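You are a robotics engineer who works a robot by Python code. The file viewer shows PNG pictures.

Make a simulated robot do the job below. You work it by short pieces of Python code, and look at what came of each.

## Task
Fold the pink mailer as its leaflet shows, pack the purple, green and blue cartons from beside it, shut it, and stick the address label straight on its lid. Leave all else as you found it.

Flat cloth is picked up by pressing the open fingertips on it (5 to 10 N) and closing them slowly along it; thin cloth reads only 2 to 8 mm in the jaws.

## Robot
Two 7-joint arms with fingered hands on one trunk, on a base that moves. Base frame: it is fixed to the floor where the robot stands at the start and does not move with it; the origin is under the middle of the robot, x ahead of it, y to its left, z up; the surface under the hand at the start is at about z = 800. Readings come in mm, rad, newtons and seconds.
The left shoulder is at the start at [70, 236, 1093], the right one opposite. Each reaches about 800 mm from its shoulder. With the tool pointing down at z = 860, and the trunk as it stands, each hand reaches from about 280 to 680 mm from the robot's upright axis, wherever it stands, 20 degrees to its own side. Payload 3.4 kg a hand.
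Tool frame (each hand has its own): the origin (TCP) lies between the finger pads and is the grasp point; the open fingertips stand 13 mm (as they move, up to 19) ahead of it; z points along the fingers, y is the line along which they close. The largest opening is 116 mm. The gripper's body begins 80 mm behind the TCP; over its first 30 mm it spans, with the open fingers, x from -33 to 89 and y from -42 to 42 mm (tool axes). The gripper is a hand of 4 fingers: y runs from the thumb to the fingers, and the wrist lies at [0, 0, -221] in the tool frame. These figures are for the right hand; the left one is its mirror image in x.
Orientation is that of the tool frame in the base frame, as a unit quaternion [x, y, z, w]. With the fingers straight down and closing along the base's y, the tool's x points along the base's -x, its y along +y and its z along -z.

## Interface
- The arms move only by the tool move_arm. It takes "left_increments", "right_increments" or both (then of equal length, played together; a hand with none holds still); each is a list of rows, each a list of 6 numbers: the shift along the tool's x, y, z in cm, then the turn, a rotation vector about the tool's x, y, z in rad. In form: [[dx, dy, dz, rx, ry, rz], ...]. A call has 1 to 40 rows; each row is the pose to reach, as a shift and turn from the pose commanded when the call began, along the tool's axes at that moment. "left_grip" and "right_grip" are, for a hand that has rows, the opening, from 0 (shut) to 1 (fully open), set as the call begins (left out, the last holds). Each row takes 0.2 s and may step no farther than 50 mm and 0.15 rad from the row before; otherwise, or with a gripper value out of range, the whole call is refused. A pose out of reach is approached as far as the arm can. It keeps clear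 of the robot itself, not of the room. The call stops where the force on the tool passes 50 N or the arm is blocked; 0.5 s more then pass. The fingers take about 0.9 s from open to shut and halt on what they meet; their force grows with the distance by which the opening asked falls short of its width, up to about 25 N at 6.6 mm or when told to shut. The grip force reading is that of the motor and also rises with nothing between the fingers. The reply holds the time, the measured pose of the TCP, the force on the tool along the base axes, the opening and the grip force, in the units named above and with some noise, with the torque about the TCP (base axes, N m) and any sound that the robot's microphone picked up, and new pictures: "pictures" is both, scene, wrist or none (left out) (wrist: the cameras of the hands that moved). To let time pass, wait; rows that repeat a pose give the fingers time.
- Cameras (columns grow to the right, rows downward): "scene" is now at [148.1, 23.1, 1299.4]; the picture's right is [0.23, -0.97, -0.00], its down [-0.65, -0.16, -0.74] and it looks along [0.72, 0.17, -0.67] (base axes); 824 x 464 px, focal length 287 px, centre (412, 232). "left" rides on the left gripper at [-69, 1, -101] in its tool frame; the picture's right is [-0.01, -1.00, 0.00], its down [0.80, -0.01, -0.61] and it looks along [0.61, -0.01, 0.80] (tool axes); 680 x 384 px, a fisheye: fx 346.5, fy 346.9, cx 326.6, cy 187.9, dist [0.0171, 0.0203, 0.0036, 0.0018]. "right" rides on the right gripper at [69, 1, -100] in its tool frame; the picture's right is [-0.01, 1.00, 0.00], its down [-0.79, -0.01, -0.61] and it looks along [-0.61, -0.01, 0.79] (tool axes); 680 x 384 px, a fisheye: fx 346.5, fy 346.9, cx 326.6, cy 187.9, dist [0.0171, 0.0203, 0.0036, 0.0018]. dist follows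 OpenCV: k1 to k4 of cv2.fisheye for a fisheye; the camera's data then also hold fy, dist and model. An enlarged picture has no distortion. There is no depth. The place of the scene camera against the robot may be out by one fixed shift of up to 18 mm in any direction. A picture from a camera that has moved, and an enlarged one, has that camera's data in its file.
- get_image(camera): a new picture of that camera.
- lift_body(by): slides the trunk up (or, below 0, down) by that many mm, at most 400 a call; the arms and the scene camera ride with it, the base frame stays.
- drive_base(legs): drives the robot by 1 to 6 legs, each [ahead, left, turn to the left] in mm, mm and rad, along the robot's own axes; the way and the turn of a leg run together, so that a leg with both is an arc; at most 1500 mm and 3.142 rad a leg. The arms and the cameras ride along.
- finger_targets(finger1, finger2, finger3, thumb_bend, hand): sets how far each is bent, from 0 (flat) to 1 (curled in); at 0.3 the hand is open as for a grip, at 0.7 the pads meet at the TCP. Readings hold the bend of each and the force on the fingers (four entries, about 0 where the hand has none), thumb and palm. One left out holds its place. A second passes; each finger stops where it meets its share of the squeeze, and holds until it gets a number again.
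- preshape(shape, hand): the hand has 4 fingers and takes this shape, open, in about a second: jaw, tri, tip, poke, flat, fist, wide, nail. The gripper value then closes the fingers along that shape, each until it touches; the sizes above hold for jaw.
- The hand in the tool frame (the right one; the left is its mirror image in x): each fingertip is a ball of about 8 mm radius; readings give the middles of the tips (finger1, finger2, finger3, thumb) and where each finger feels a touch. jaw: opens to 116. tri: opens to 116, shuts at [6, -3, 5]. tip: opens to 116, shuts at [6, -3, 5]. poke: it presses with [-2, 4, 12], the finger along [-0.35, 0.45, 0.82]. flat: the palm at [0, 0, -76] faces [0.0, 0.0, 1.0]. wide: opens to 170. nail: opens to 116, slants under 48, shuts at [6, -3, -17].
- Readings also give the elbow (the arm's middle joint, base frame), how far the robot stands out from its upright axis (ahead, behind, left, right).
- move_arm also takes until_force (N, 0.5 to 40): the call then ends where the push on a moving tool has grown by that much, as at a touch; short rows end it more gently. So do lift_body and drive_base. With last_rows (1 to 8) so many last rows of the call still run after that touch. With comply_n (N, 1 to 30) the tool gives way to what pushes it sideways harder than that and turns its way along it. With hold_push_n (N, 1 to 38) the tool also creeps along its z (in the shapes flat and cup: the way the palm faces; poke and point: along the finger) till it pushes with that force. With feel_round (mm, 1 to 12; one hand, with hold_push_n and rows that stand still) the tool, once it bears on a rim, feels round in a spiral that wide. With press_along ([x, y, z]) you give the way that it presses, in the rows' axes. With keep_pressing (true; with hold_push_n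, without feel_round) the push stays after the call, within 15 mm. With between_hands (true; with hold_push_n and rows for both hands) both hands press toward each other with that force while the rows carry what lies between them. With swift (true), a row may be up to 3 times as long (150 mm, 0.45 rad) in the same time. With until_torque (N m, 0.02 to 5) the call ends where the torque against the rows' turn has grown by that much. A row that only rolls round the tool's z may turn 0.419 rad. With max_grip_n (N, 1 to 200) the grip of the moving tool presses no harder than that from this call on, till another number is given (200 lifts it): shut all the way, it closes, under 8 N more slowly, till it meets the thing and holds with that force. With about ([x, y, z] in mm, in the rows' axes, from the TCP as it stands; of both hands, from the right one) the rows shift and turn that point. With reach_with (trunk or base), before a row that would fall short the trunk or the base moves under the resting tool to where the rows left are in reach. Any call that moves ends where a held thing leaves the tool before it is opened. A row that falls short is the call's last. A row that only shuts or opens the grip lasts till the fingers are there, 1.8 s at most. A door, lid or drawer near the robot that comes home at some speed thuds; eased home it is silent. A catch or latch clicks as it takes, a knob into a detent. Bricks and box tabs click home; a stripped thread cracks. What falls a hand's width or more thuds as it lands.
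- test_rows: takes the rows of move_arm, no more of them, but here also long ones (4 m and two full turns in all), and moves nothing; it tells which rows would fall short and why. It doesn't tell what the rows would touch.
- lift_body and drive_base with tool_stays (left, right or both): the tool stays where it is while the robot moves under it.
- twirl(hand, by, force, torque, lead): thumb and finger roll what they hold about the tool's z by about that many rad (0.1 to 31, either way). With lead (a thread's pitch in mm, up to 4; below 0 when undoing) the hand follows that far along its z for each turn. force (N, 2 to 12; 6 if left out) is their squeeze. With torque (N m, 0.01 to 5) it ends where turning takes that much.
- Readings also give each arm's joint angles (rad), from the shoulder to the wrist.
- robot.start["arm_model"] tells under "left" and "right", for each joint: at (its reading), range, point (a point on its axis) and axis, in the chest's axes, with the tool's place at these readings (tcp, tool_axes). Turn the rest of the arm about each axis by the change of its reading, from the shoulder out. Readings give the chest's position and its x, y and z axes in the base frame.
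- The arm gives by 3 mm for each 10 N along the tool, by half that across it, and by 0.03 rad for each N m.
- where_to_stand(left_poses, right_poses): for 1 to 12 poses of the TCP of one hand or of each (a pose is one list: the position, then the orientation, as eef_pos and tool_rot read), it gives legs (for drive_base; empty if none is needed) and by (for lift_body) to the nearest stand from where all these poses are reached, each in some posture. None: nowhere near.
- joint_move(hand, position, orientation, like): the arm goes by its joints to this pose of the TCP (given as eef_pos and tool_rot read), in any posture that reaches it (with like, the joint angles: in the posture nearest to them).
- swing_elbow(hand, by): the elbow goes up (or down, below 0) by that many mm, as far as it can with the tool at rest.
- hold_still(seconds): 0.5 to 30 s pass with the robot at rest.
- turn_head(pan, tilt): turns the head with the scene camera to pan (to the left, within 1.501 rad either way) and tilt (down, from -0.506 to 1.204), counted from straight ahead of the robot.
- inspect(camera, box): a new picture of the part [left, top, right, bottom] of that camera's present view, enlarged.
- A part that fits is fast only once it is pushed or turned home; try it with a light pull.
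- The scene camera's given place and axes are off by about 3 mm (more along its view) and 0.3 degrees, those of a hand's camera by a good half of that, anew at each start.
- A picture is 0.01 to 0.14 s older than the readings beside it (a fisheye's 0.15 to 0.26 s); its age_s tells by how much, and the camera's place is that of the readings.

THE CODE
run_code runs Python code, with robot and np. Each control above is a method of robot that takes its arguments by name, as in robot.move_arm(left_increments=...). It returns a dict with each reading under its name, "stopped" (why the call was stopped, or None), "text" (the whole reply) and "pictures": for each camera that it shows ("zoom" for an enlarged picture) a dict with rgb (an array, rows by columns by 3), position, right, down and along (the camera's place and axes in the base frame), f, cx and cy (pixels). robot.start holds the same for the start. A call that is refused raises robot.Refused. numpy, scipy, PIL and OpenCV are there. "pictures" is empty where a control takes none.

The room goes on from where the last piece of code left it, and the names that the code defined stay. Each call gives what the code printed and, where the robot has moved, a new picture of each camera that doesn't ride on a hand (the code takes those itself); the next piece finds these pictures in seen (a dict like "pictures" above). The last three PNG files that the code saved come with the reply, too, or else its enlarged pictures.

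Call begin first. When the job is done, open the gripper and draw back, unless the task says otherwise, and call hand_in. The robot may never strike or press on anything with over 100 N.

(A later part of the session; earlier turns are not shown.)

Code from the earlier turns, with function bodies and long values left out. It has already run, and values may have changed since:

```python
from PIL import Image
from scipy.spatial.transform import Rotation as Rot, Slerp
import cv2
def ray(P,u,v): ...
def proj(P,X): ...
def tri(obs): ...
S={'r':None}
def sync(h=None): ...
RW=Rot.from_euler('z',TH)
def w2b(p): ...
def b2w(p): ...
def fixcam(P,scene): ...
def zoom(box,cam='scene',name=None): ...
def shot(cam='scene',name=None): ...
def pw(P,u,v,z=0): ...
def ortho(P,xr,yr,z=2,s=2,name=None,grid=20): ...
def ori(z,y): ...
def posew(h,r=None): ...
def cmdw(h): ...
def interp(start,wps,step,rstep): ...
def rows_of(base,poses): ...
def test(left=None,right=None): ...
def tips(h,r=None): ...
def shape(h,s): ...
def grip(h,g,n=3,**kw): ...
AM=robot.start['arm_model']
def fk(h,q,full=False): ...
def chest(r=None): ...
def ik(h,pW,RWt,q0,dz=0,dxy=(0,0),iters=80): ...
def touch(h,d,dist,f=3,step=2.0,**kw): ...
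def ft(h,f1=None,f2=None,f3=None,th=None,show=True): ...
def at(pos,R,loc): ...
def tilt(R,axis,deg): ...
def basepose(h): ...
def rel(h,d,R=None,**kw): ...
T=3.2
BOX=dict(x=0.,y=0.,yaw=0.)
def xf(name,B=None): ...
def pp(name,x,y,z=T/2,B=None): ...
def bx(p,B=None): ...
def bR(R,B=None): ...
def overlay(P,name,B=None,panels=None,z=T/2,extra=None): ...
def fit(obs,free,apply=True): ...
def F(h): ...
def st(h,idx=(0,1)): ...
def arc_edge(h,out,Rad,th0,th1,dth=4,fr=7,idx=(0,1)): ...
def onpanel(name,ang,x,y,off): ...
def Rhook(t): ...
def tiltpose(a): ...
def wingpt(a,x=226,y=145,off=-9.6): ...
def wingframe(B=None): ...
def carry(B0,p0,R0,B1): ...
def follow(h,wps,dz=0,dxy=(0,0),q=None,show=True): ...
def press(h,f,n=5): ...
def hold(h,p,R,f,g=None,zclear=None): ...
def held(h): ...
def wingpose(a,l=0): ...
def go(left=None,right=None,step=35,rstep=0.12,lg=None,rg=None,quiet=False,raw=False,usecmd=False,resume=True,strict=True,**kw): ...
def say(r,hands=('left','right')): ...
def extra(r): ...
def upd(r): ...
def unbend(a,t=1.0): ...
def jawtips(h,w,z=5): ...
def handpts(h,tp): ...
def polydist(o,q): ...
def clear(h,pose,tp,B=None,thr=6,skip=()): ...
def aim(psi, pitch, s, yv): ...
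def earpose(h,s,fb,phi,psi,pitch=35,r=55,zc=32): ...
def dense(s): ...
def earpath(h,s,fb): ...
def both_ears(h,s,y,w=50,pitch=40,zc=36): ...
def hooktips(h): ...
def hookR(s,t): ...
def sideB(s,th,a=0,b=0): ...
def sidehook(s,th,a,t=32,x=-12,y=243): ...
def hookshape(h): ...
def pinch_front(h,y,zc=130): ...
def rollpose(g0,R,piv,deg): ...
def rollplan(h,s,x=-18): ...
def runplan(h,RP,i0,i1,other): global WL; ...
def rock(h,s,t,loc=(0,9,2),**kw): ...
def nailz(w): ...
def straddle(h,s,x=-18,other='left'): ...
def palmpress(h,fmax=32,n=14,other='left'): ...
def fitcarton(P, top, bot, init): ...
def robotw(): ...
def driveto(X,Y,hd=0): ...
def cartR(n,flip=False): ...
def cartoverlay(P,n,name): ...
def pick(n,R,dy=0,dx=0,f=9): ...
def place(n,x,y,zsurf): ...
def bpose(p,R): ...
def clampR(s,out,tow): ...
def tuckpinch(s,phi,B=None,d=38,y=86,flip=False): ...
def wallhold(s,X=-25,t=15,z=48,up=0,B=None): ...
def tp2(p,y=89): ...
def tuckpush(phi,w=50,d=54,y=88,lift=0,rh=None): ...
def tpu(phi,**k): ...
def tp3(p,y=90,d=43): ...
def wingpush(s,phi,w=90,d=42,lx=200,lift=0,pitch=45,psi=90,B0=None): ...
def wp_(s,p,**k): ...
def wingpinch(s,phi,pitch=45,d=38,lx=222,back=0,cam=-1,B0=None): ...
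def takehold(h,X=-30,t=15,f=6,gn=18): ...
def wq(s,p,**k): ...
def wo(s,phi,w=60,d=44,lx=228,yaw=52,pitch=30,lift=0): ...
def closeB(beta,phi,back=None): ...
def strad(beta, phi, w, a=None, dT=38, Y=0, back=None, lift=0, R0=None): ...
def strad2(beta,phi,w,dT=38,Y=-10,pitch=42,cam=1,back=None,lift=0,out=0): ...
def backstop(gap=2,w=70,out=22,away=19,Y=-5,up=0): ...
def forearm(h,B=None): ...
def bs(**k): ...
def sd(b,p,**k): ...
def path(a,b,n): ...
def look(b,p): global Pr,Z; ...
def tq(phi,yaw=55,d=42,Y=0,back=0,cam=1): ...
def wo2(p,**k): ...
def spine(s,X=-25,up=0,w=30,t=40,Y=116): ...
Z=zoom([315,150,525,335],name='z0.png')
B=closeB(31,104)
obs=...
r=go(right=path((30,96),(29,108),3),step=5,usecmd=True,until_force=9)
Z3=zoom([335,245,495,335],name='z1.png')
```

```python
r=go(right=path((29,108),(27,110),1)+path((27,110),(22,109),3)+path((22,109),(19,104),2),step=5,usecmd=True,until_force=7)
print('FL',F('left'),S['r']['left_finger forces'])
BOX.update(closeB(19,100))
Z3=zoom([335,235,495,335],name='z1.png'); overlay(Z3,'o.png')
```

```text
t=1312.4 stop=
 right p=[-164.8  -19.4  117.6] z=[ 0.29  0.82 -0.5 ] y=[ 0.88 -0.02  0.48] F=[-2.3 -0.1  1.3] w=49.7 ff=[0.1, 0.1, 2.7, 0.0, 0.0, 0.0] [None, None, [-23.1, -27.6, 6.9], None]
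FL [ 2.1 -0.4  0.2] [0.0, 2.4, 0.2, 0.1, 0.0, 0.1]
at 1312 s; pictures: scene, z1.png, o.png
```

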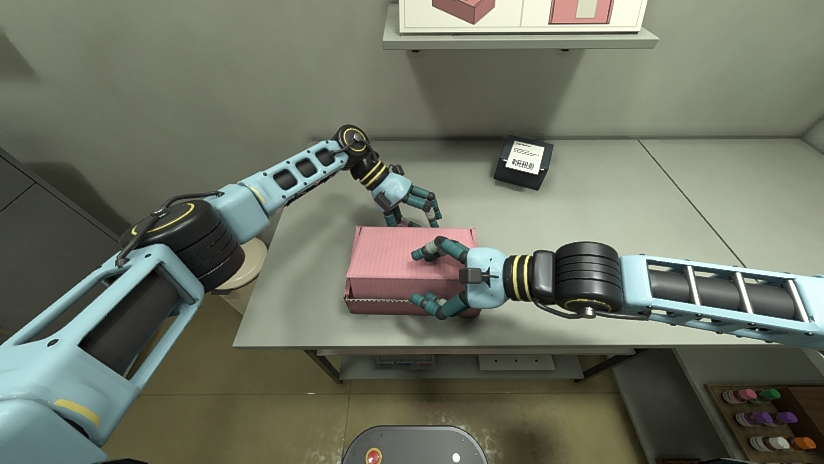

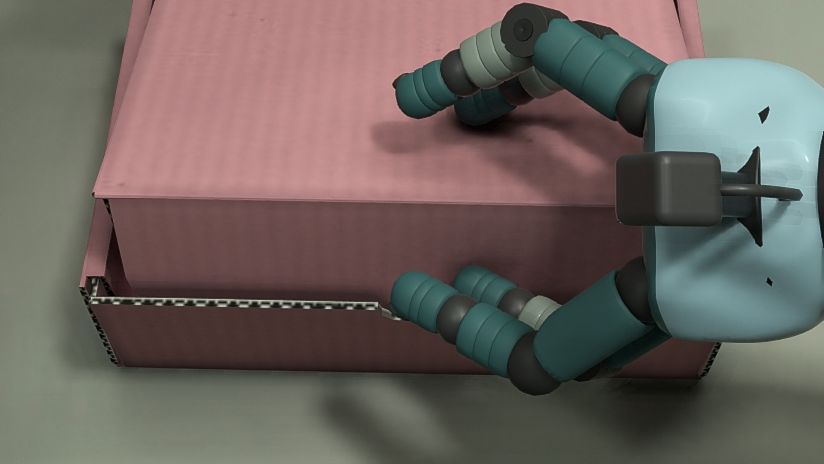

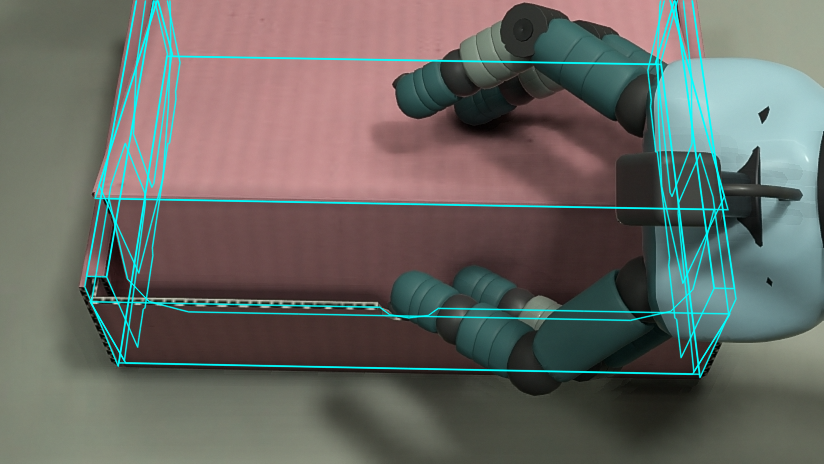

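```python
p,R=cmdw('right'); loc=np.array([-19,33,5.]); c0=p+R.apply(loc)
Rm,t=xf('lid'); q=Rm.T@(c0-t); print(q)
Yax=bR(Rot.identity()).apply([0,1,0])
def lidpress(beta,rot,dz=0,lx=None):
    c=pp('lid',lx or q[0],q[1],T/2-9.6,closeB(beta,90))+[0,0,dz]
    return at(c,tilt(R,Yax,rot),loc)
ww=[lidpress(19-2*k/6,40*k/6) for k in range(1,7)]
print(ww[-1][1].apply([0,1,0]).round(2))
w2=[lidpress(b,40) for b in np.arange(15,-3.1,-1.5)]
print([clear('right',lidpress(b,40),jawtips('right',50),closeB(b,90),thr=6) for b in (17,8,0,-2)])
t=test(right=ww+w2)
r=go(right=ww,step=10,rstep=0.1,usecmd=True)
Z3=zoom([335,215,495,335],name='z1.png')
```

```text
[252.3 -22.   -8. ]
[ 1.  -0.  -0.2]
['lid/tip1:-0 lid/dist1:4', 'lid/tip1:-0 lid/dist1:3', 'lid/tip1:0 lid/dist1:3', 'lid/tip1:0 lid/dist1:3']
every row is in reach
right fingertips at the last pose, as now bent (base frame): [[486.0, 110.0, 909.0], [486.0, 88.0, 878.0], [425.0, 70.0, 890.0], [424.0, 91.0, 922.0]]
t=1315.4 stop=
 right p=[-157.2  -19.   137.8] z=[-0.1   0.82 -0.56] y=[ 0.98 -0.01 -0.19] F=[ 1.8 -0.7  2.6] w=49.7 ff=[0.0, 2.9, 0.1, 0.0, 0.1, 0.0] [None, [-22.5, 35.6, 12.7], None, None]
at 1315 s; pictures: scene, z1.png
```

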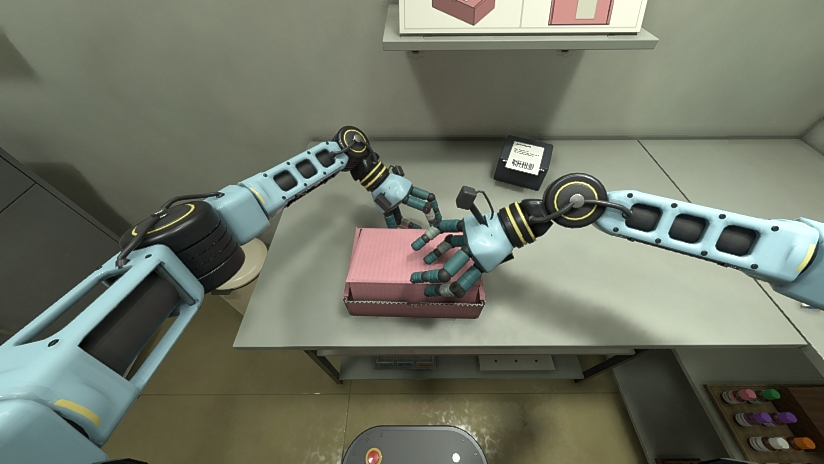

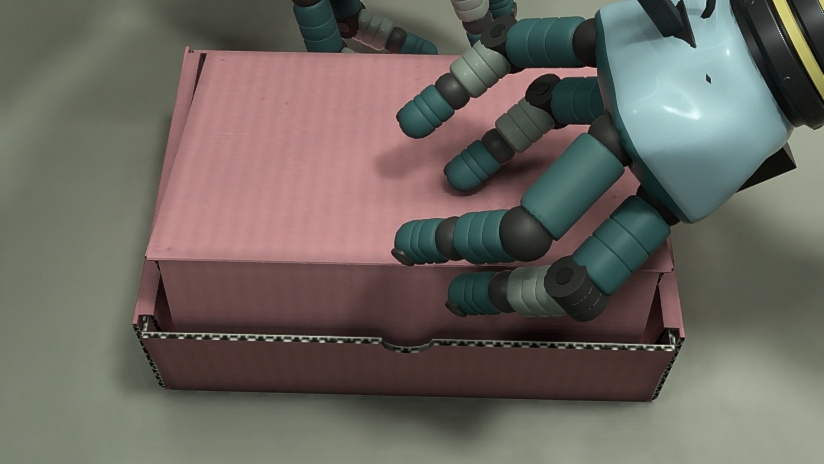

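```python
w2=[lidpress(b,40) for b in np.arange(15,-4.6,-1.5)]
r=go(right=w2,step=4,usecmd=True,until_force=8); print(tips('right')); print('FL',F('left'))
Z3=zoom([335,215,495,335],name='z1.png')
```

```text
t=1318.8 stop=stopped in row 14 (right hand): the force on the tool changed by as much as was asked; the
 right p=[-164.4  -19.4  107.2] z=[-0.1   0.82 -0.56] y=[ 0.98 -0.01 -0.19] F=[ 0.  -0.9  1. ] w=49.8 ff=[0.0, 0.3, 0.0, 0.0, 0.2, 0.0] [None, [-22.9, 36.5, 14.9], None, None]
[[-129.2   -5.4  114.6]
 [-135.3  -26.3   83.2]
 [-200.8  -25.5   95.7]
 [-193.7   -5.3  126.7]]
FL [0.2 0.5 0.1]
at 1319 s; pictures: scene, z1.png
```

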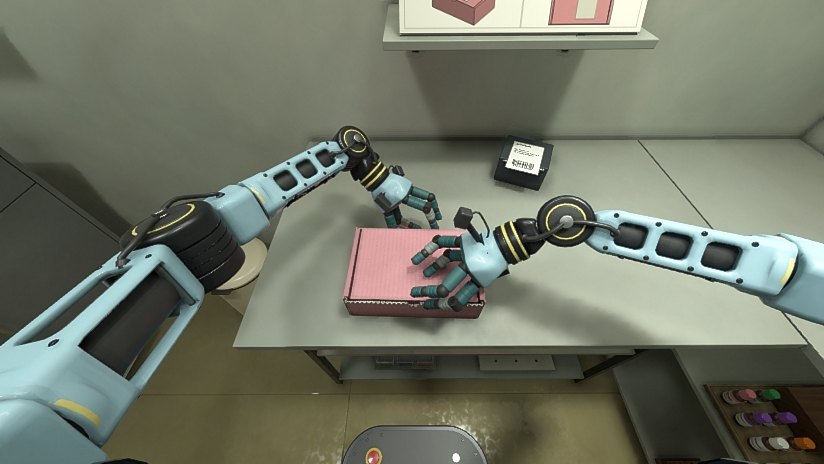

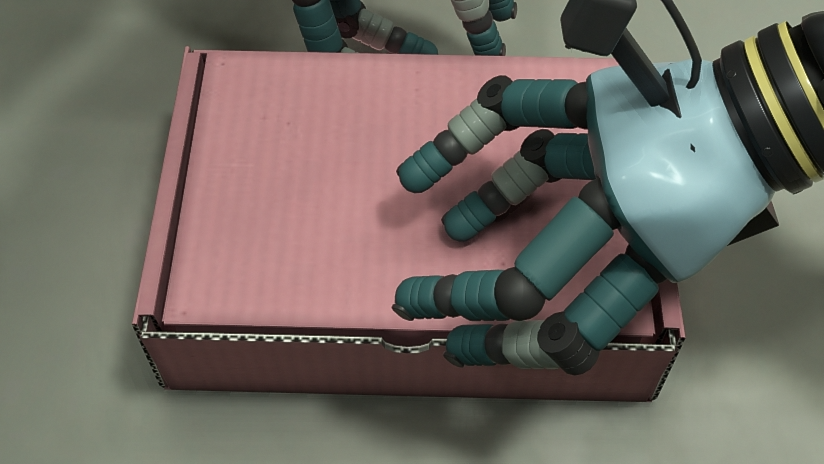

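```python
sync('right'); p,R=posew('right')
go(right=[(p+[0,0,25],R),(p+[10,-190,110],R)],step=25,quiet=True)
Za=zoom([335,215,495,335],name='z0.png')
go(left=[bs(gap=25,up=35),(bs(gap=24,up=34)[0]+[0,230,50],bs()[1]),(np.array([-130,290,170]),bs()[1])],quiet=True)
upd(robot.hold_still(seconds=15))
Zb=zoom([335,215,495,335],name='z1.png')
BOX.update(closeB(0,90)); overlay(Zb,'o.png')
```

```text
at 1341 s; pictures: scene, z0.png, z1.png, o.png
```

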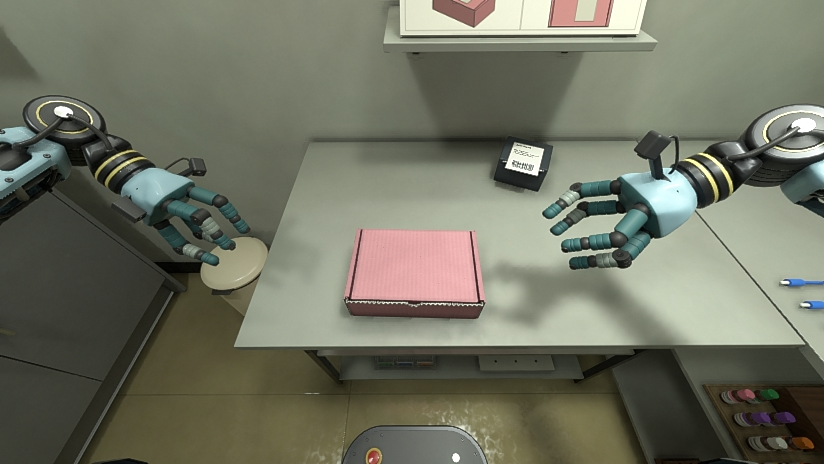

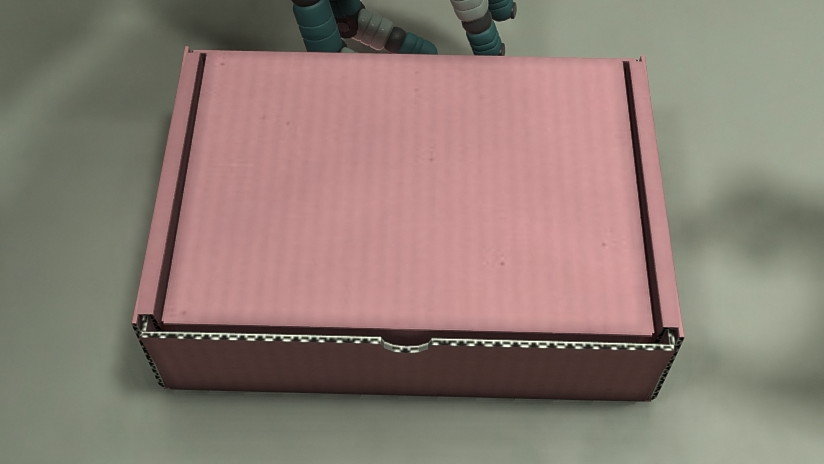

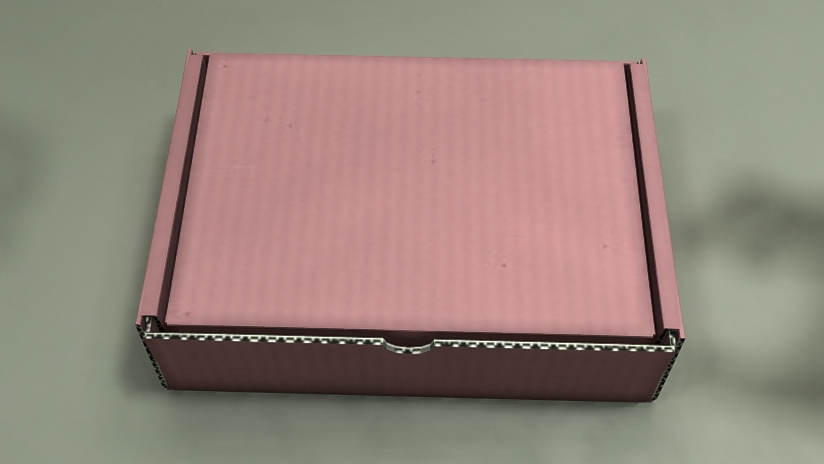

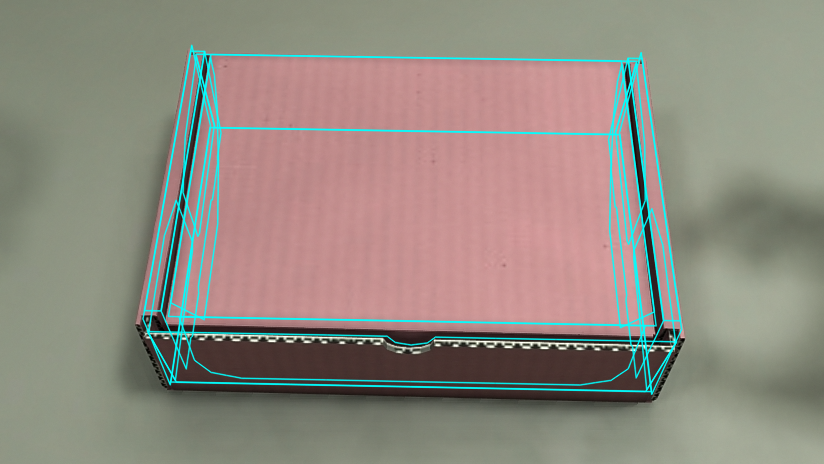

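```python
BOX.update(x=-105.3,yaw=-1.2)
L1=zoom([478,125,568,200],name='z0.png')
go(right=[(np.array([-170,-330,230]),aim(90,35,-1,'+x'))],quiet=True)
driveto(-480,-330,0); sync('left'); sync('right')
r=upd(robot.turn_head(pan=0,tilt=0.6)); P=shot('scene','s.png')
uv=proj(P,w2b(np.array([[210,-290,80.]])))[0]; print(uv)
L2=zoom([uv[0]-55,uv[1]-38,uv[0]+55,uv[1]+38],name='z1.png')
print(posew('left')[0],posew('right')[0])
```

```text
robot (array([-487.2, -334.6]), np.float64(0.028647889756541187)) None
[398.5 262.7]
[-91.  -36.4 169.6] [-127.1 -656.   229.5]
at 1346 s; pictures: scene, z0.png, s.png, z1.png
```

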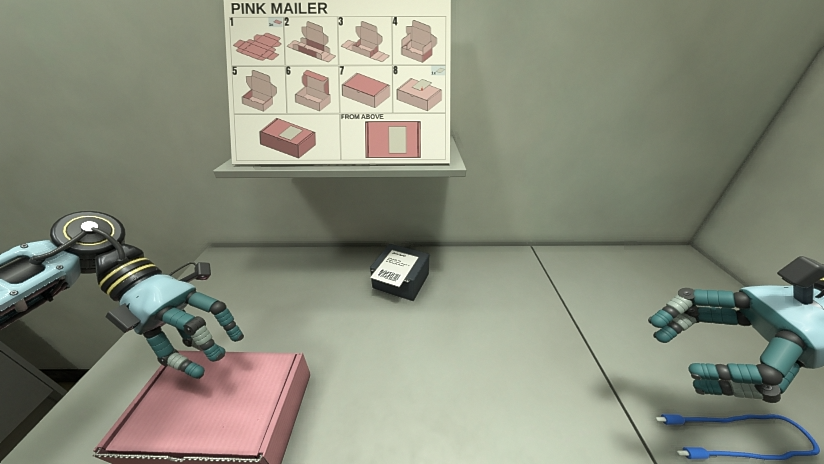

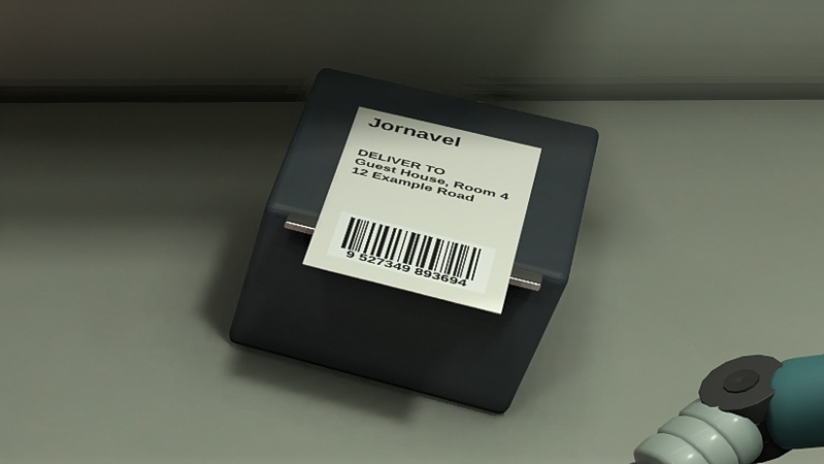

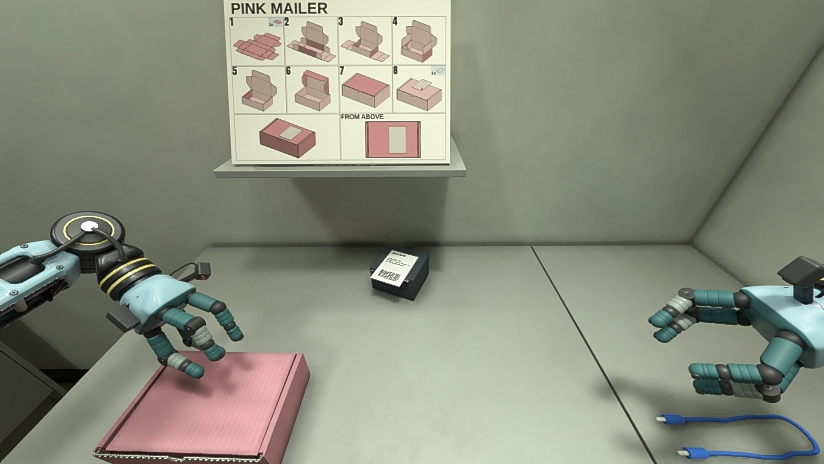

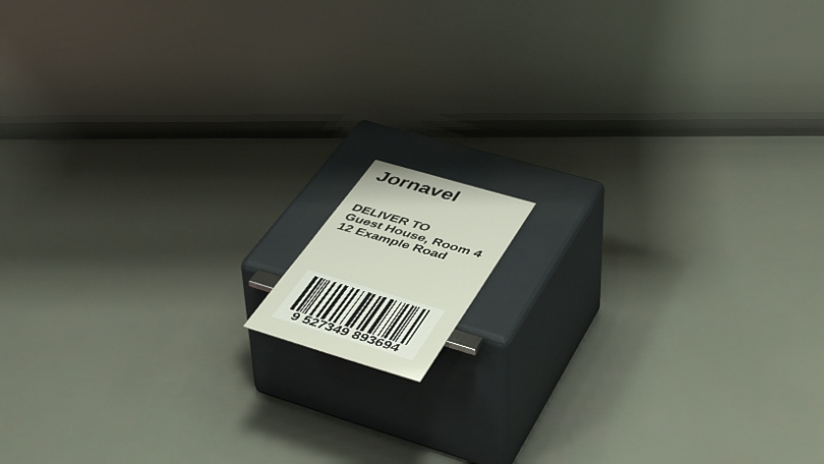

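```python
c1=[(359,107),(541,148),(501,314),(303,264),(285,223),(540,286),(231,342),(324,69),(598,129)]
c2=[(375,160),(535,203),(421,382),(244,328),(250,283),(475,348),(255,390),(363,121),(603,183)]
LC=[]
for a,b in zip(c1,c2):
    o=tri([(L1,*a),(L2,*b)]); o=o[0] if isinstance(o,tuple) else o; LC.append(b2w(np.array(o)))
LC=np.array(LC); print(LC.round(1))
print([np.linalg.norm(LC[i]-LC[(i+1)%4]).round(1) for i in range(4)])
d=(LC[0]+LC[1]-LC[2]-LC[3])/2; print('yaw',np.degrees(np.arctan2(d[1],d[0])), np.degrees(np.arctan2(*(LC[3]-LC[2])[[1,0]]))-90)
L3=zoom([340,112,450,166],name='z0.png')
```

```text
[[ 271.5 -269.4   71.7]
 [ 241.6 -339.1   72.4]
 [ 137.2 -295.1   71.6]
 [ 166.5 -225.    71.3]
 [ 194.6 -223.7   69.3]
 [ 155.1 -315.2   71.1]
 [ 203.8 -219.1   -1.4]
 [ 304.1 -261.7   68.7]
 [ 258.  -368.7   70.3]]
[np.float64(75.9), np.float64(113.3), np.float64(76.0), np.float64(114.0)]
yaw -22.89330827333896 -22.65645527143799
at 1346 s; pictures: z0.png
```

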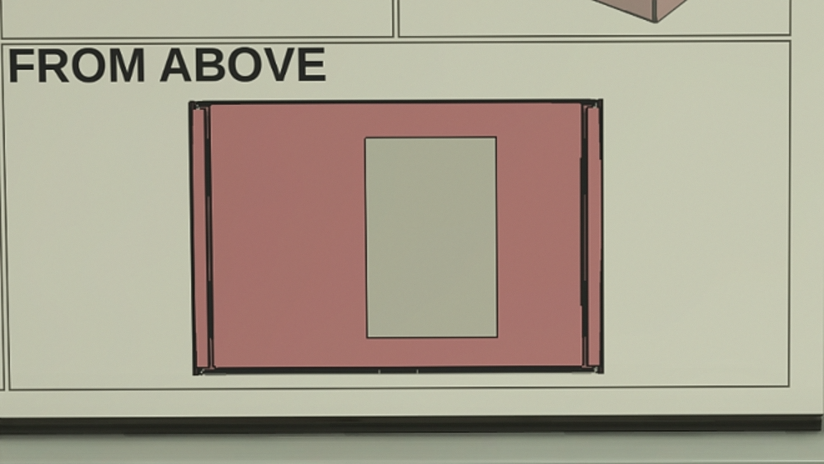

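```python
driveto(-520,-30,0); sync('left'); sync('right')
r=upd(robot.turn_head(pan=-0.15,tilt=0.8))
LY=-22.8; LA=np.array([np.cos(np.radians(LY)),np.sin(np.radians(LY)),0]); LN=(LC[2]+LC[3])/2; LN[2]=71.7
def labR(yaw,pitch,cam):
    y,p=np.radians([yaw,pitch]); return ori([np.cos(y)*np.cos(p),np.sin(y)*np.cos(p),-np.sin(p)],[0,0,cam])
def labpick(depth=11.5,back=0,up=0,yaw=-16,pitch=0,cam=-1):
    R=labR(yaw,pitch,cam); return at(LN+LA*depth+[0,0,up],R,[0,0,4+back])
for cam in (1,-1):
    ww=[labpick(back=30,up=110,cam=cam),labpick(back=40,cam=cam),labpick(cam=cam)]
    dn=interp(posew('right'),ww,35,0.14)
    print(cam,[c for c in [clear('right',w_,jawtips('right',24),thr=20) for w_ in dn] if c])
    t=test(right=dn); follow('right',ww)
print(S['r']['right_joint angles'],posew('right')[0])
```

```text
robot (array([-517.2,  -30.5]), np.float64(0.028647889756541187)) None
1 ['sideR/wrist:17 spineR/wrist:17 table/knuckle2:14', 'table/knuckle2:14', 'table/knuckle2:14']
right hand would fall short: row 11, 12, 13, 14, 15, 16, 17, 18, 19, 20 (row 11: joint 5 at its end (1 is at the shoulder); short by 17.0 mm and 0.105 rad; another posture of the arm reaches the last pose; with reach_with the robot looks for a place from which the rows are in reach)
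right fingertips at the last pose, as now bent (base frame): [[844.0, -30.0, 905.0], [846.0, -68.0, 905.0], [846.0, -67.0, 839.0], [844.0, -29.0, 839.0]]
0 (0, 0) worst 0.158 [ 1.67  0.19 -2.57  1.38 -2.86  1.36 -0.66]
-1 ['sideR/wrist:17 spineR/wrist:17 table/knuckle0:14', 'table/knuckle0:14', 'table/knuckle0:14']
right hand would fall short: row 9, 10, 11, 12, 13, 14, 15, 16, 17, 18, 19, 20, 21, 22, 23, 24, 25 (row 9: joint 3, 7 at its end (1 is at the shoulder); short by 13.0 mm and 0.105 rad; another posture of the arm reaches the last pose; with reach_with the robot looks for a place from which the rows are in reach)
right fingertips at the last pose, as now bent (base frame): [[845.0, -67.0, 839.0], [845.0, -29.0, 839.0], [845.0, -30.0, 905.0], [845.0, -68.0, 905.0]]
0 (0, 0) worst 0.423 [ 1.42  0.5  -2.2   1.42 -0.26 -1.34 -0.83]
[1.403, 1.77, -1.328, 1.874, -0.571, 1.494, -3.005] [-161.4 -351.9  229.9]
at 1349 s; pictures: scene
```

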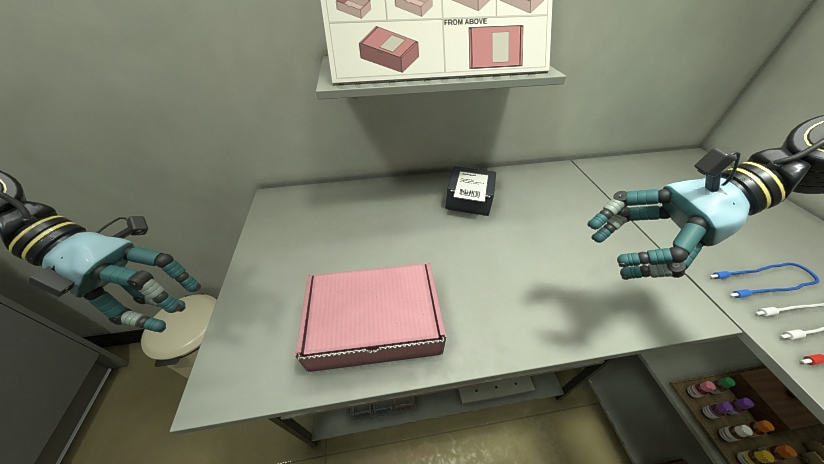

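```python
rg_=np.array(AM['right']['range']); rng=np.random.default_rng(0)
def elbowW(h,q,dxy=(0,0)):
    cp,cR=chest(); P,Tm,pts,axs=fk(h,q,True); return b2w(cp+cR@pts[3])+np.array([dxy[0],dxy[1],0])
def labplace(cam,pitch=20,up=0):
    R=labR(BOX['yaw']+6.8,pitch,cam); return at(bx([-40,-20,76+102*np.sin(np.radians(pitch))+up]),R,[0,0,4])
for cam in (1,-1):
    ps=labpick(cam=cam); sols=[]
    for k in range(60):
        q,e=ik('right',*ps,rng.uniform(rg_[:,0],rg_[:,1]))
        if e<2e-3:
            m=np.minimum(q-rg_[:,0],rg_[:,1]-q).min(); sols.append((m,q,elbowW('right',q)))
    sols=[s for s in sols if s[2][2]>130]; sols.sort(key=lambda s:-s[0])
    for m,q,el in sols[:6]:
        q2,e2=ik('right',*labplace(cam),q,dxy=(-140,25))
        print(cam,round(m,2),q.round(2),el.round(),'| place',round(e2,3),q2.round(2),elbowW('right',q2,(-140,25)).round())
```

```text
1 0.93 [ 0.6  0.5 -1.   1.4 -0.9 -1.   1.7] [-293. -382.  133.] | place 0.0 [ 0.5  0.4 -1.1  2.1 -0.4 -1.4  1.1] [-445. -325.  109.]
1 0.92 [ 0.6  0.5 -1.   1.4 -0.9 -1.   1.7] [-295. -381.  131.] | place 0.0 [ 0.5  0.4 -1.1  2.1 -0.4 -1.4  1.1] [-448. -324.  106.]
1 0.85 [ 0.9  0.6 -1.4  1.4 -0.7 -1.2  1.9] [-259. -400.  181.] | place 0.0 [ 0.9  0.5 -1.4  2.1 -0.2 -1.5  1.4] [-390. -347.  172.]
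1 0.77 [ 1.1  0.6 -1.7  1.4 -0.5 -1.2  2. ] [-238. -400.  214.] | place 0.0 [ 1.1  0.5 -1.7  2.1 -0.1 -1.5  1.6] [-361. -348.  219.]
1 0.67 [ 1.2  0.6 -1.9  1.4 -0.4 -1.3  2.1] [-226. -395.  234.] | place 0.0 [ 1.3  0.5 -1.8  2.1 -0.1 -1.5  1.7] [-346. -343.  251.]
1 0.59 [ 0.6  0.5 -1.   1.4  2.3  1.  -1.4] [-294. -381.  132.] | place 0.0 [ 0.5  0.4 -1.1  2.1  2.7  1.4 -2. ] [-447. -324.  107.]
-1 0.95 [ 0.7  0.6 -1.1  1.4 -0.8 -1.  -1.4] [-288. -386.  140.] | place 0.0 [ 0.6  0.4 -1.2  2.1 -0.4 -1.4 -2. ] [-437. -330.  116.]
-1 0.93 [ 0.7  0.6 -1.2  1.4 -0.8 -1.1 -1.3] [-278. -392.  153.] | place 0.0 [ 0.7  0.5 -1.3  2.1 -0.3 -1.4 -1.9] [-420. -338.  134.]
-1 0.93 [ 0.6  0.5 -1.   1.4 -0.9 -1.  -1.4] [-292. -382.  134.] | place 0.0 [ 0.5  0.4 -1.1  2.1 -0.4 -1.4 -2. ] [-445. -326.  109.]
-1 0.87 [ 0.9  0.6 -1.4  1.4 -0.7 -1.1 -1.2] [-263. -399.  175.] | place 0.0 [ 0.8  0.5 -1.4  2.1 -0.3 -1.5 -1.8] [-396. -346.  163.]
-1 0.86 [ 0.9  0.6 -1.4  1.4 -0.7 -1.1 -1.2] [-262. -399.  177.] | place 0.0 [ 0.9  0.5 -1.4  2.1 -0.3 -1.5 -1.7] [-394. -346.  166.]
-1 0.78 [ 1.1  0.6 -1.7  1.4 -0.5 -1.2 -1.1] [-240. -400.  210.] | place 0.0 [ 1.1  0.5 -1.6  2.1 -0.1 -1.5 -1.5] [-363. -348.  214.]
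at 1349 s; pictures: none, as the robot has not moved
```

```python
pre=(np.array([40,-300,230.]),labR(-10,0,-1))
qg,e=ik('right',*pre,[1.1,0.6,-1.7,1.4,-0.5,-1.2,-1.1]); print(qg.round(2),e)
q0=np.array(S['r']['right_joint angles']); cp,cR=chest()
for s_ in np.linspace(0,1,7):
    P_,T_,pts,axs=fk('right',q0+(qg-q0)*s_,True); print(b2w(cp+cR@P_).round(),b2w(cp+cR@pts[5]).round(),b2w(cp+cR@pts[3]).round())
```

```text
[ 1.3  1.2 -1.6  2.3 -0.3 -1.3 -1.4] 0.00020339285330879222
[-165. -353.  231.] [-171. -534.  359.] [-475. -539.  338.]
[ -84. -301.  233.] [-150. -487.  333.] [-450. -540.  332.]
[ -17. -267.  242.] [-139. -439.  307.] [-426. -539.  326.]
[  32. -252.  251.] [-137. -392.  283.] [-403. -536.  319.]
[  59. -255.  253.] [-143. -345.  262.] [-380. -531.  311.]
[  63. -274.  245.] [-157. -301.  245.] [-358. -523.  302.]
[  40. -300.  230.] [-178. -262.  230.] [-337. -514.  293.]
at 1349 s; pictures: none, as the robot has not moved
```

```python
r=upd(robot.joint_move(hand='right',position=[float(a) for a in w2b(pre[0])],orientation=[float(a) for a in (RW*pre[1]).as_quat()],like=[float(a) for a in qg])); sync('right'); say(r,['right']); print(r['right_joint angles'],forearm('right'))
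grip('right',22/116,n=3)
ww=[labpick(back=38,up=70,yaw=-14),labpick(back=38,up=12,yaw=-14)]
dn=interp(posew('right'),ww+[labpick(back=30,yaw=-14),labpick(yaw=-14)],30,0.14)
print([c for c in [clear('right',w_,jawtips('right',22),thr=25) for w_ in dn] if c]); t=test(right=dn)
go(right=ww,step=25); print(forearm('right'),S['r']['right_joint angles'])
LAB=np.array(LC[:4]); LAB[:,2]=71.7
def labov(P,name,C=None,extra=None):
    C=LAB if C is None else C
    im=np.ascontiguousarray(P['rgb']).astype(np.uint8).copy(); o=np.vstack([np.linspace(C[i],C[(i+1)%4],6) for i in range(4)])
    cv2.polylines(im,[np.round(np.clip(proj(P,w2b(o)),-5000,5000)*8).astype(np.int32)],True,(0,255,255),1,cv2.LINE_AA,3)
    if extra is not None:
        for u,v in proj(P,w2b(extra)): cv2.circle(im,(int(round(u)),int(round(v))),2,(255,255,0),-1)
    Image.fromarray(im).save(name)
def zoomat(c,hw=60,hh=40,name=None):
    P=shot('scene'); u,v=proj(P,w2b(np.array([c],float)))[0]; return zoom([u-hw,v-hh,u+hw,v+hh],name=name)
Z=zoomat([170,-270,70]); labov(Z,'o.png',extra=tips('right')); Pr=shot('right'); labov(Pr,'r.png')
```

```text
t=1352.8 stop=
 right p=[  41.3 -299.   229.6] z=[ 0.98 -0.17  0.  ] y=[ 0. -0. -1.] F=[ 0.9  0.  -0.4] w=50.3 ff=[0.0, 0.0, 0.0, 0.0, 0.0, 0.0] 
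[1.295, 1.246, -1.641, 2.32, -0.349, -1.286, -1.382] (array([-340., -515.,  293.]), array([-176., -261.,  229.]), {'lid': 216, 'tuck': 219, 'wingL': 395, 'wingR': 216})
['table/knuckle0:15', 'table/knuckle0:15']
every row is in reach
right fingertips at the last pose, as now bent (base frame): [[844.0, -67.0, 854.0], [840.0, -29.0, 854.0], [841.0, -29.0, 891.0], [844.0, -67.0, 891.0]]
t=1356.2 stop=
 right p=[ 119.  -253.7   87.2] z=[ 0.97 -0.24 -0.  ] y=[-0. -0. -1.] F=[ 0.5  0.  -0.7] w=21.0 ff=[0.0, 0.1, 0.0, 0.0, 0.0, 0.0] 
(array([-249., -426.,  225.]), array([ -96., -201.,   88.]), {'lid': 90, 'tuck': 130, 'wingL': 303, 'wingR': 90}) [1.126, 0.74, -1.763, 1.688, -0.527, -1.34, -1.129]
at 1356 s; pictures: scene, o.png, r.png
```

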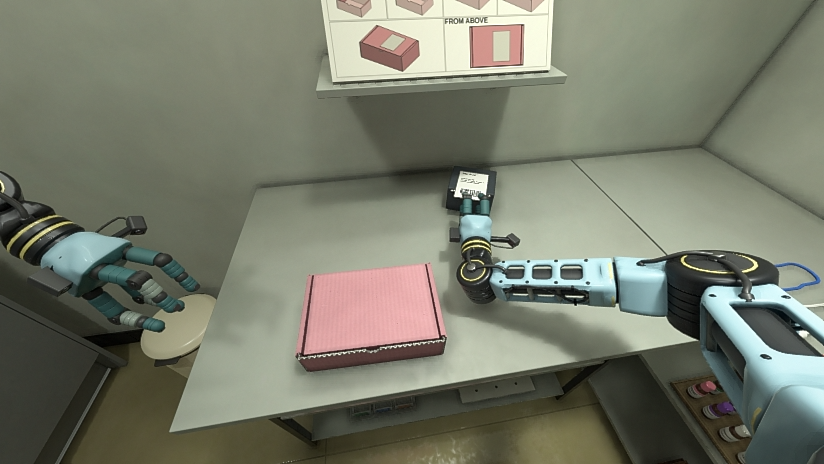

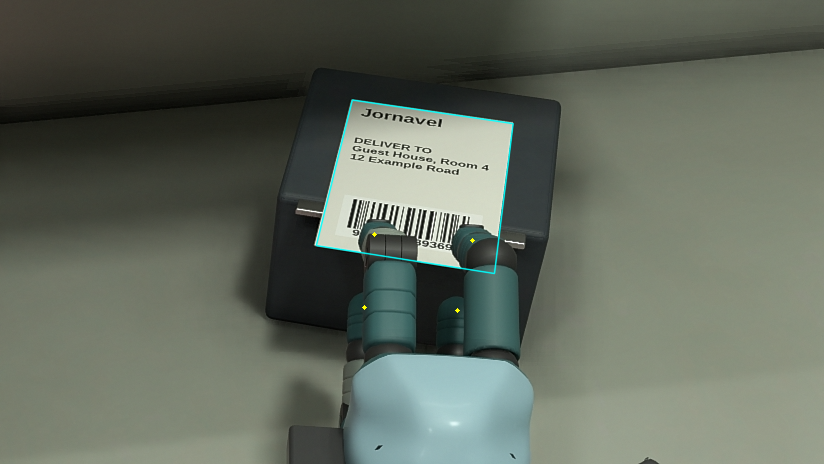

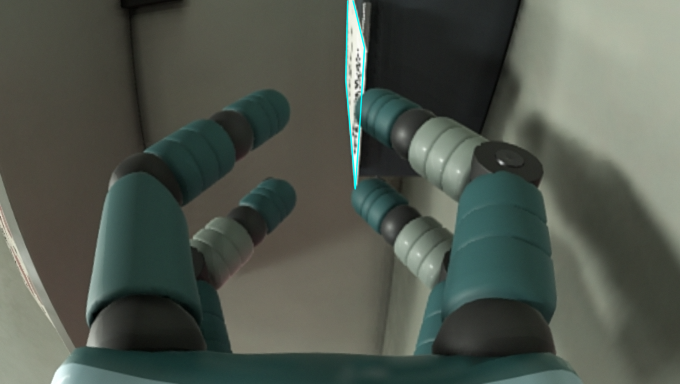

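```python
def settle(h,ps,n=3,tol=0.7):
    for k in range(n):
        p,R=posew(h); e=ps[0]-p
        if np.linalg.norm(e)<tol: break
        pc,Rc=cmdw(h); go(**{h:[(pc+e*0.9,ps[1])]*2},raw=True,usecmd=True,quiet=True)
    return (posew(h)[0]-ps[0]).round(1)
def lp(**k): return labpick(**dict(dict(yaw=-18,depth=10.5),**k))
print(clear('right',lp(back=30),jawtips('right',22),thr=25),clear('right',lp(),jawtips('right',22),thr=25))
go(right=[lp(back=28)],step=10,quiet=True); print(settle('right',lp(back=28)))
r=go(right=[lp()],step=5,usecmd=True,until_force=4); print(settle('right',lp()))
tp=tips('right'); print(tp, ((tp-LN)@LA).round(1))
Z=zoomat([170,-270,70]); labov(Z,'o.png',extra=tp); Pr=shot('right','r.png')
```

```text
back/wrist:23 lid/wrist:22 earFR/wrist:24 earBR/wrist:14 sideR/wrist:11 spineR/wrist:11 innerR/wrist:18 wingR/wrist:22 table/knuckle0:15 back/wrist:24 earBR/wrist:22 sideR/wrist:19 spineR/wrist:19 table/knuckle0:15
[ 0.6  0.8 -1.6]
t=1361.0 stop=
 right p=[ 157.2 -264.8   69.9] z=[ 0.95 -0.31 -0.  ] y=[-0.  0. -1.] F=[0.5 0.9 0.6] w=21.0 ff=[0.0, 0.1, 0.0, 0.0, 0.1, 0.1] 
[-0.7 -0.4  0.8]
[[ 156.  -283.1   54.2]
 [ 167.6 -246.8   52.9]
 [ 167.9 -245.7   91.9]
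 [ 155.9 -283.1   91.4]] [12.7  9.4  9.3 12.7]
at 1363 s; pictures: scene, o.png, r.png
```

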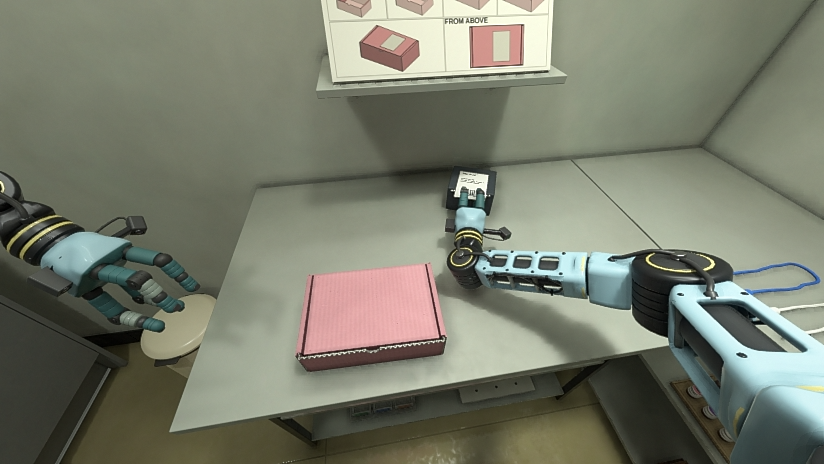

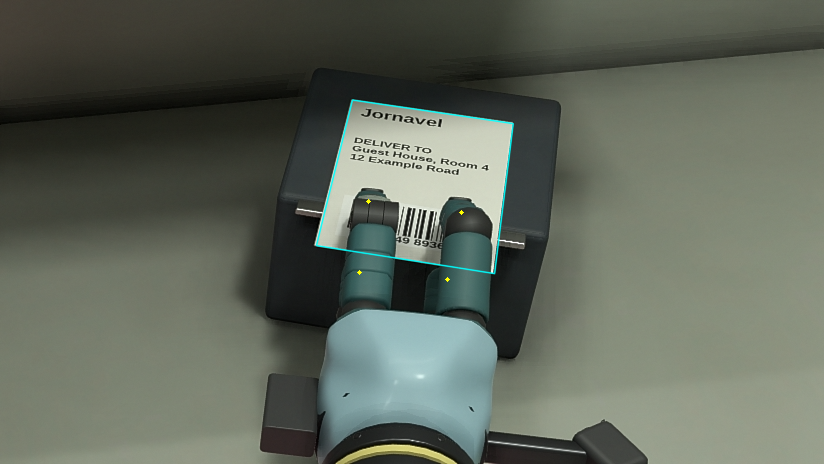

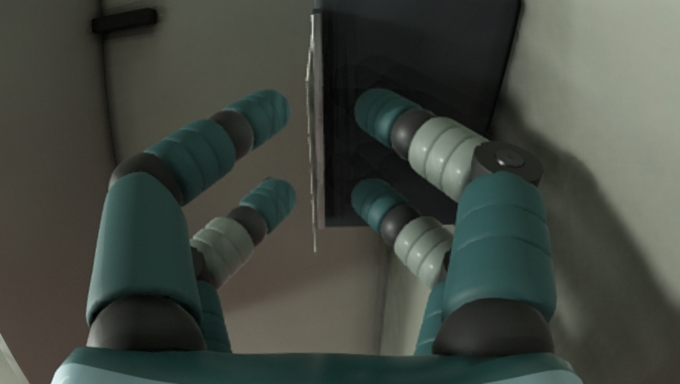

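```python
rel('right',[0,0,1.6],quiet=True)
r=grip('right',0,n=6,max_grip_n=14); say(r,['right']); print(tips('right'))
Z=zoomat([170,-270,70]); labov(Z,'o.png',extra=tips('right')); Pr=shot('right','r.png')
```

```text
t=1365.1 stop=
 right p=[ 158.4 -265.1   74.9] z=[ 0.95 -0.31 -0.  ] y=[ 0.  0. -1.] F=[ 2.3 -0.5  2.4] w=0.0 ff=[11.5, 10.9, 12.0, 0.0, 13.7, 0.1] [[18.7, -0.9, 2.9], [-18.8, -1.6, 1.8], [-19.0, -1.2, 3.8], [19.2, -1.3, 4.3]]
[[ 155.7 -284.1   70.8]
 [ 167.2 -248.4   69.9]
 [ 168.7 -248.    81.7]
 [ 155.8 -284.9   82.1]]
at 1365 s; pictures: scene, o.png, r.png
```

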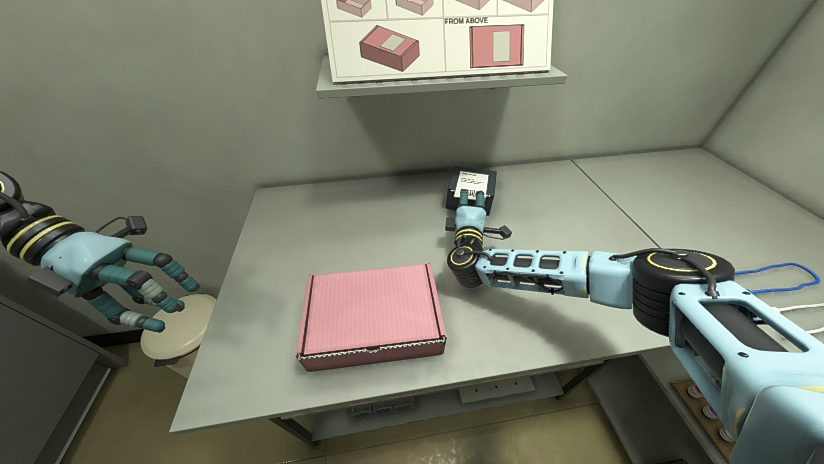

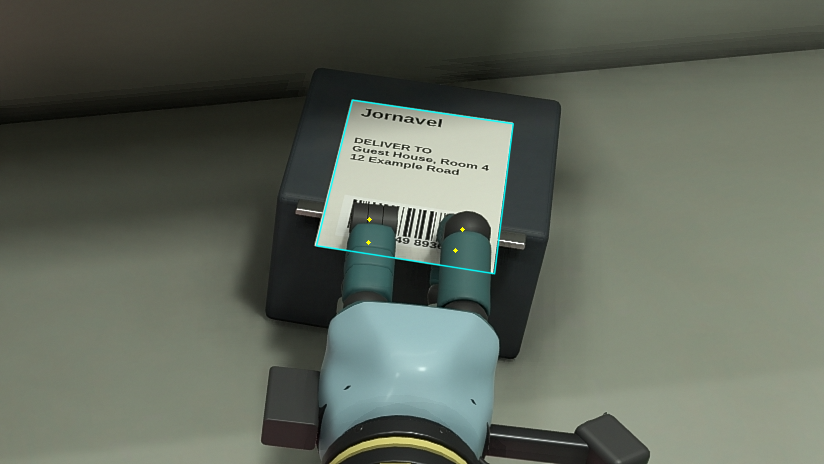

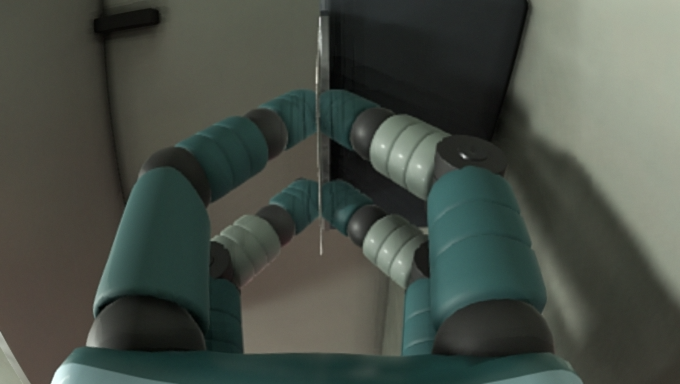

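```python
sync('right'); p,R=posew('right'); P0=(p.copy(),R)
LOC=R.inv().apply(LAB+[0,0,3]-p); print(LOC.round(1))
def labnow(): p,R=posew('right'); return p+R.apply(LOC)
r=go(right=[(p-LA*14+[0,0,6],R)],step=2,until_force=6)
Z=zoomat([170,-270,70]); labov(Z,'o.png',labnow()); Pr=shot('right','r.png')
```

```text
[[-30.7   0.2 108.9]
 [ 44.8   0.2 102. ]
 [ 35.    0.2 -10.9]
 [-40.7   0.2  -4.7]]
t=1366.4 stop=stopped in row 4 (right hand): the force on the tool changed by as much as was asked; the 
 right p=[ 157.1 -264.8   75.4] z=[ 0.95 -0.31 -0.  ] y=[-0. -0. -1.] F=[ 0.1  0.2 -0.1] w=0.0 ff=[12.5, 11.8, 11.6, 0.1, 12.7, 0.0] [[19.6, -1.2, 3.3], [-18.4, -1.4, 3.1], [-19.4, -0.2, 4.3], [19.5, -1.6, 4.6]]
at 1366 s; pictures: scene, o.png, r.png
```

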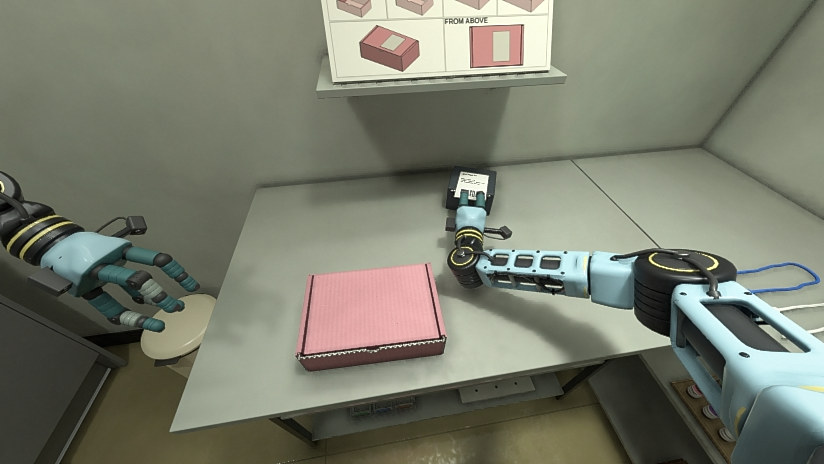

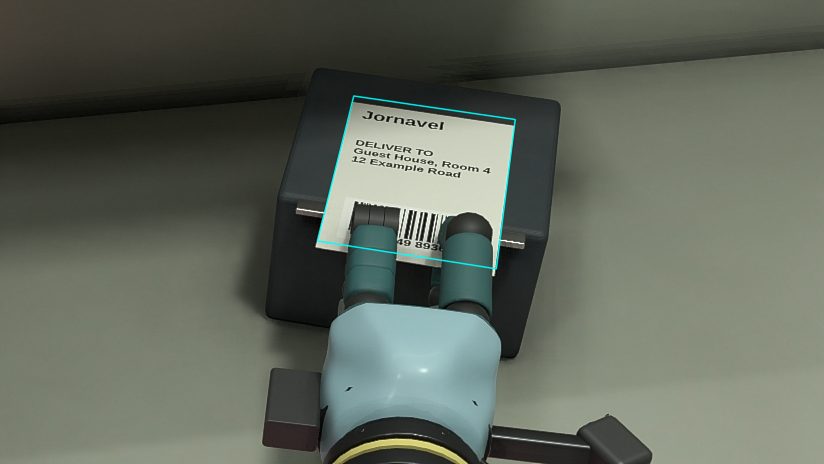

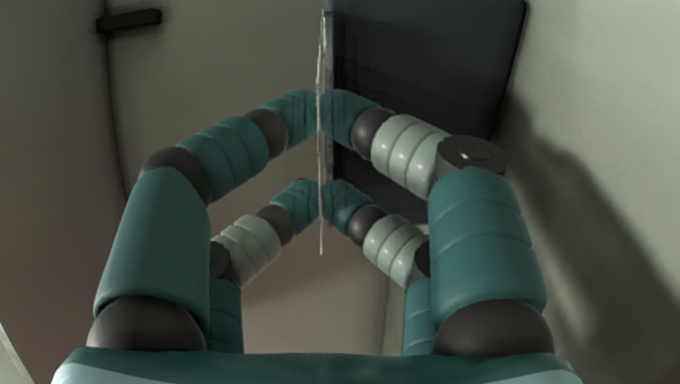

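```python
r=go(right=[(p-LA*18+[0,0,10],R)],step=2,until_force=6)
Z=zoomat([170,-270,70]); labov(Z,'o.png',labnow()); Pr=shot('right','r.png')
```

```text
t=1368.8 stop=
 right p=[ 140.7 -256.7   83.2] z=[ 0.95 -0.31  0.  ] y=[ 0. -0. -1.] F=[-0.2 -0.9 -0.3] w=0.0 ff=[12.6, 12.2, 12.3, 0.1, 12.4, 0.1] [[19.1, -0.4, 3.0], [-19.1, -0.5, 3.2], [-19.4, -0.5, 4.2], [19.4, -1.0, 4.6]]
at 1369 s; pictures: scene, o.png, r.png
```

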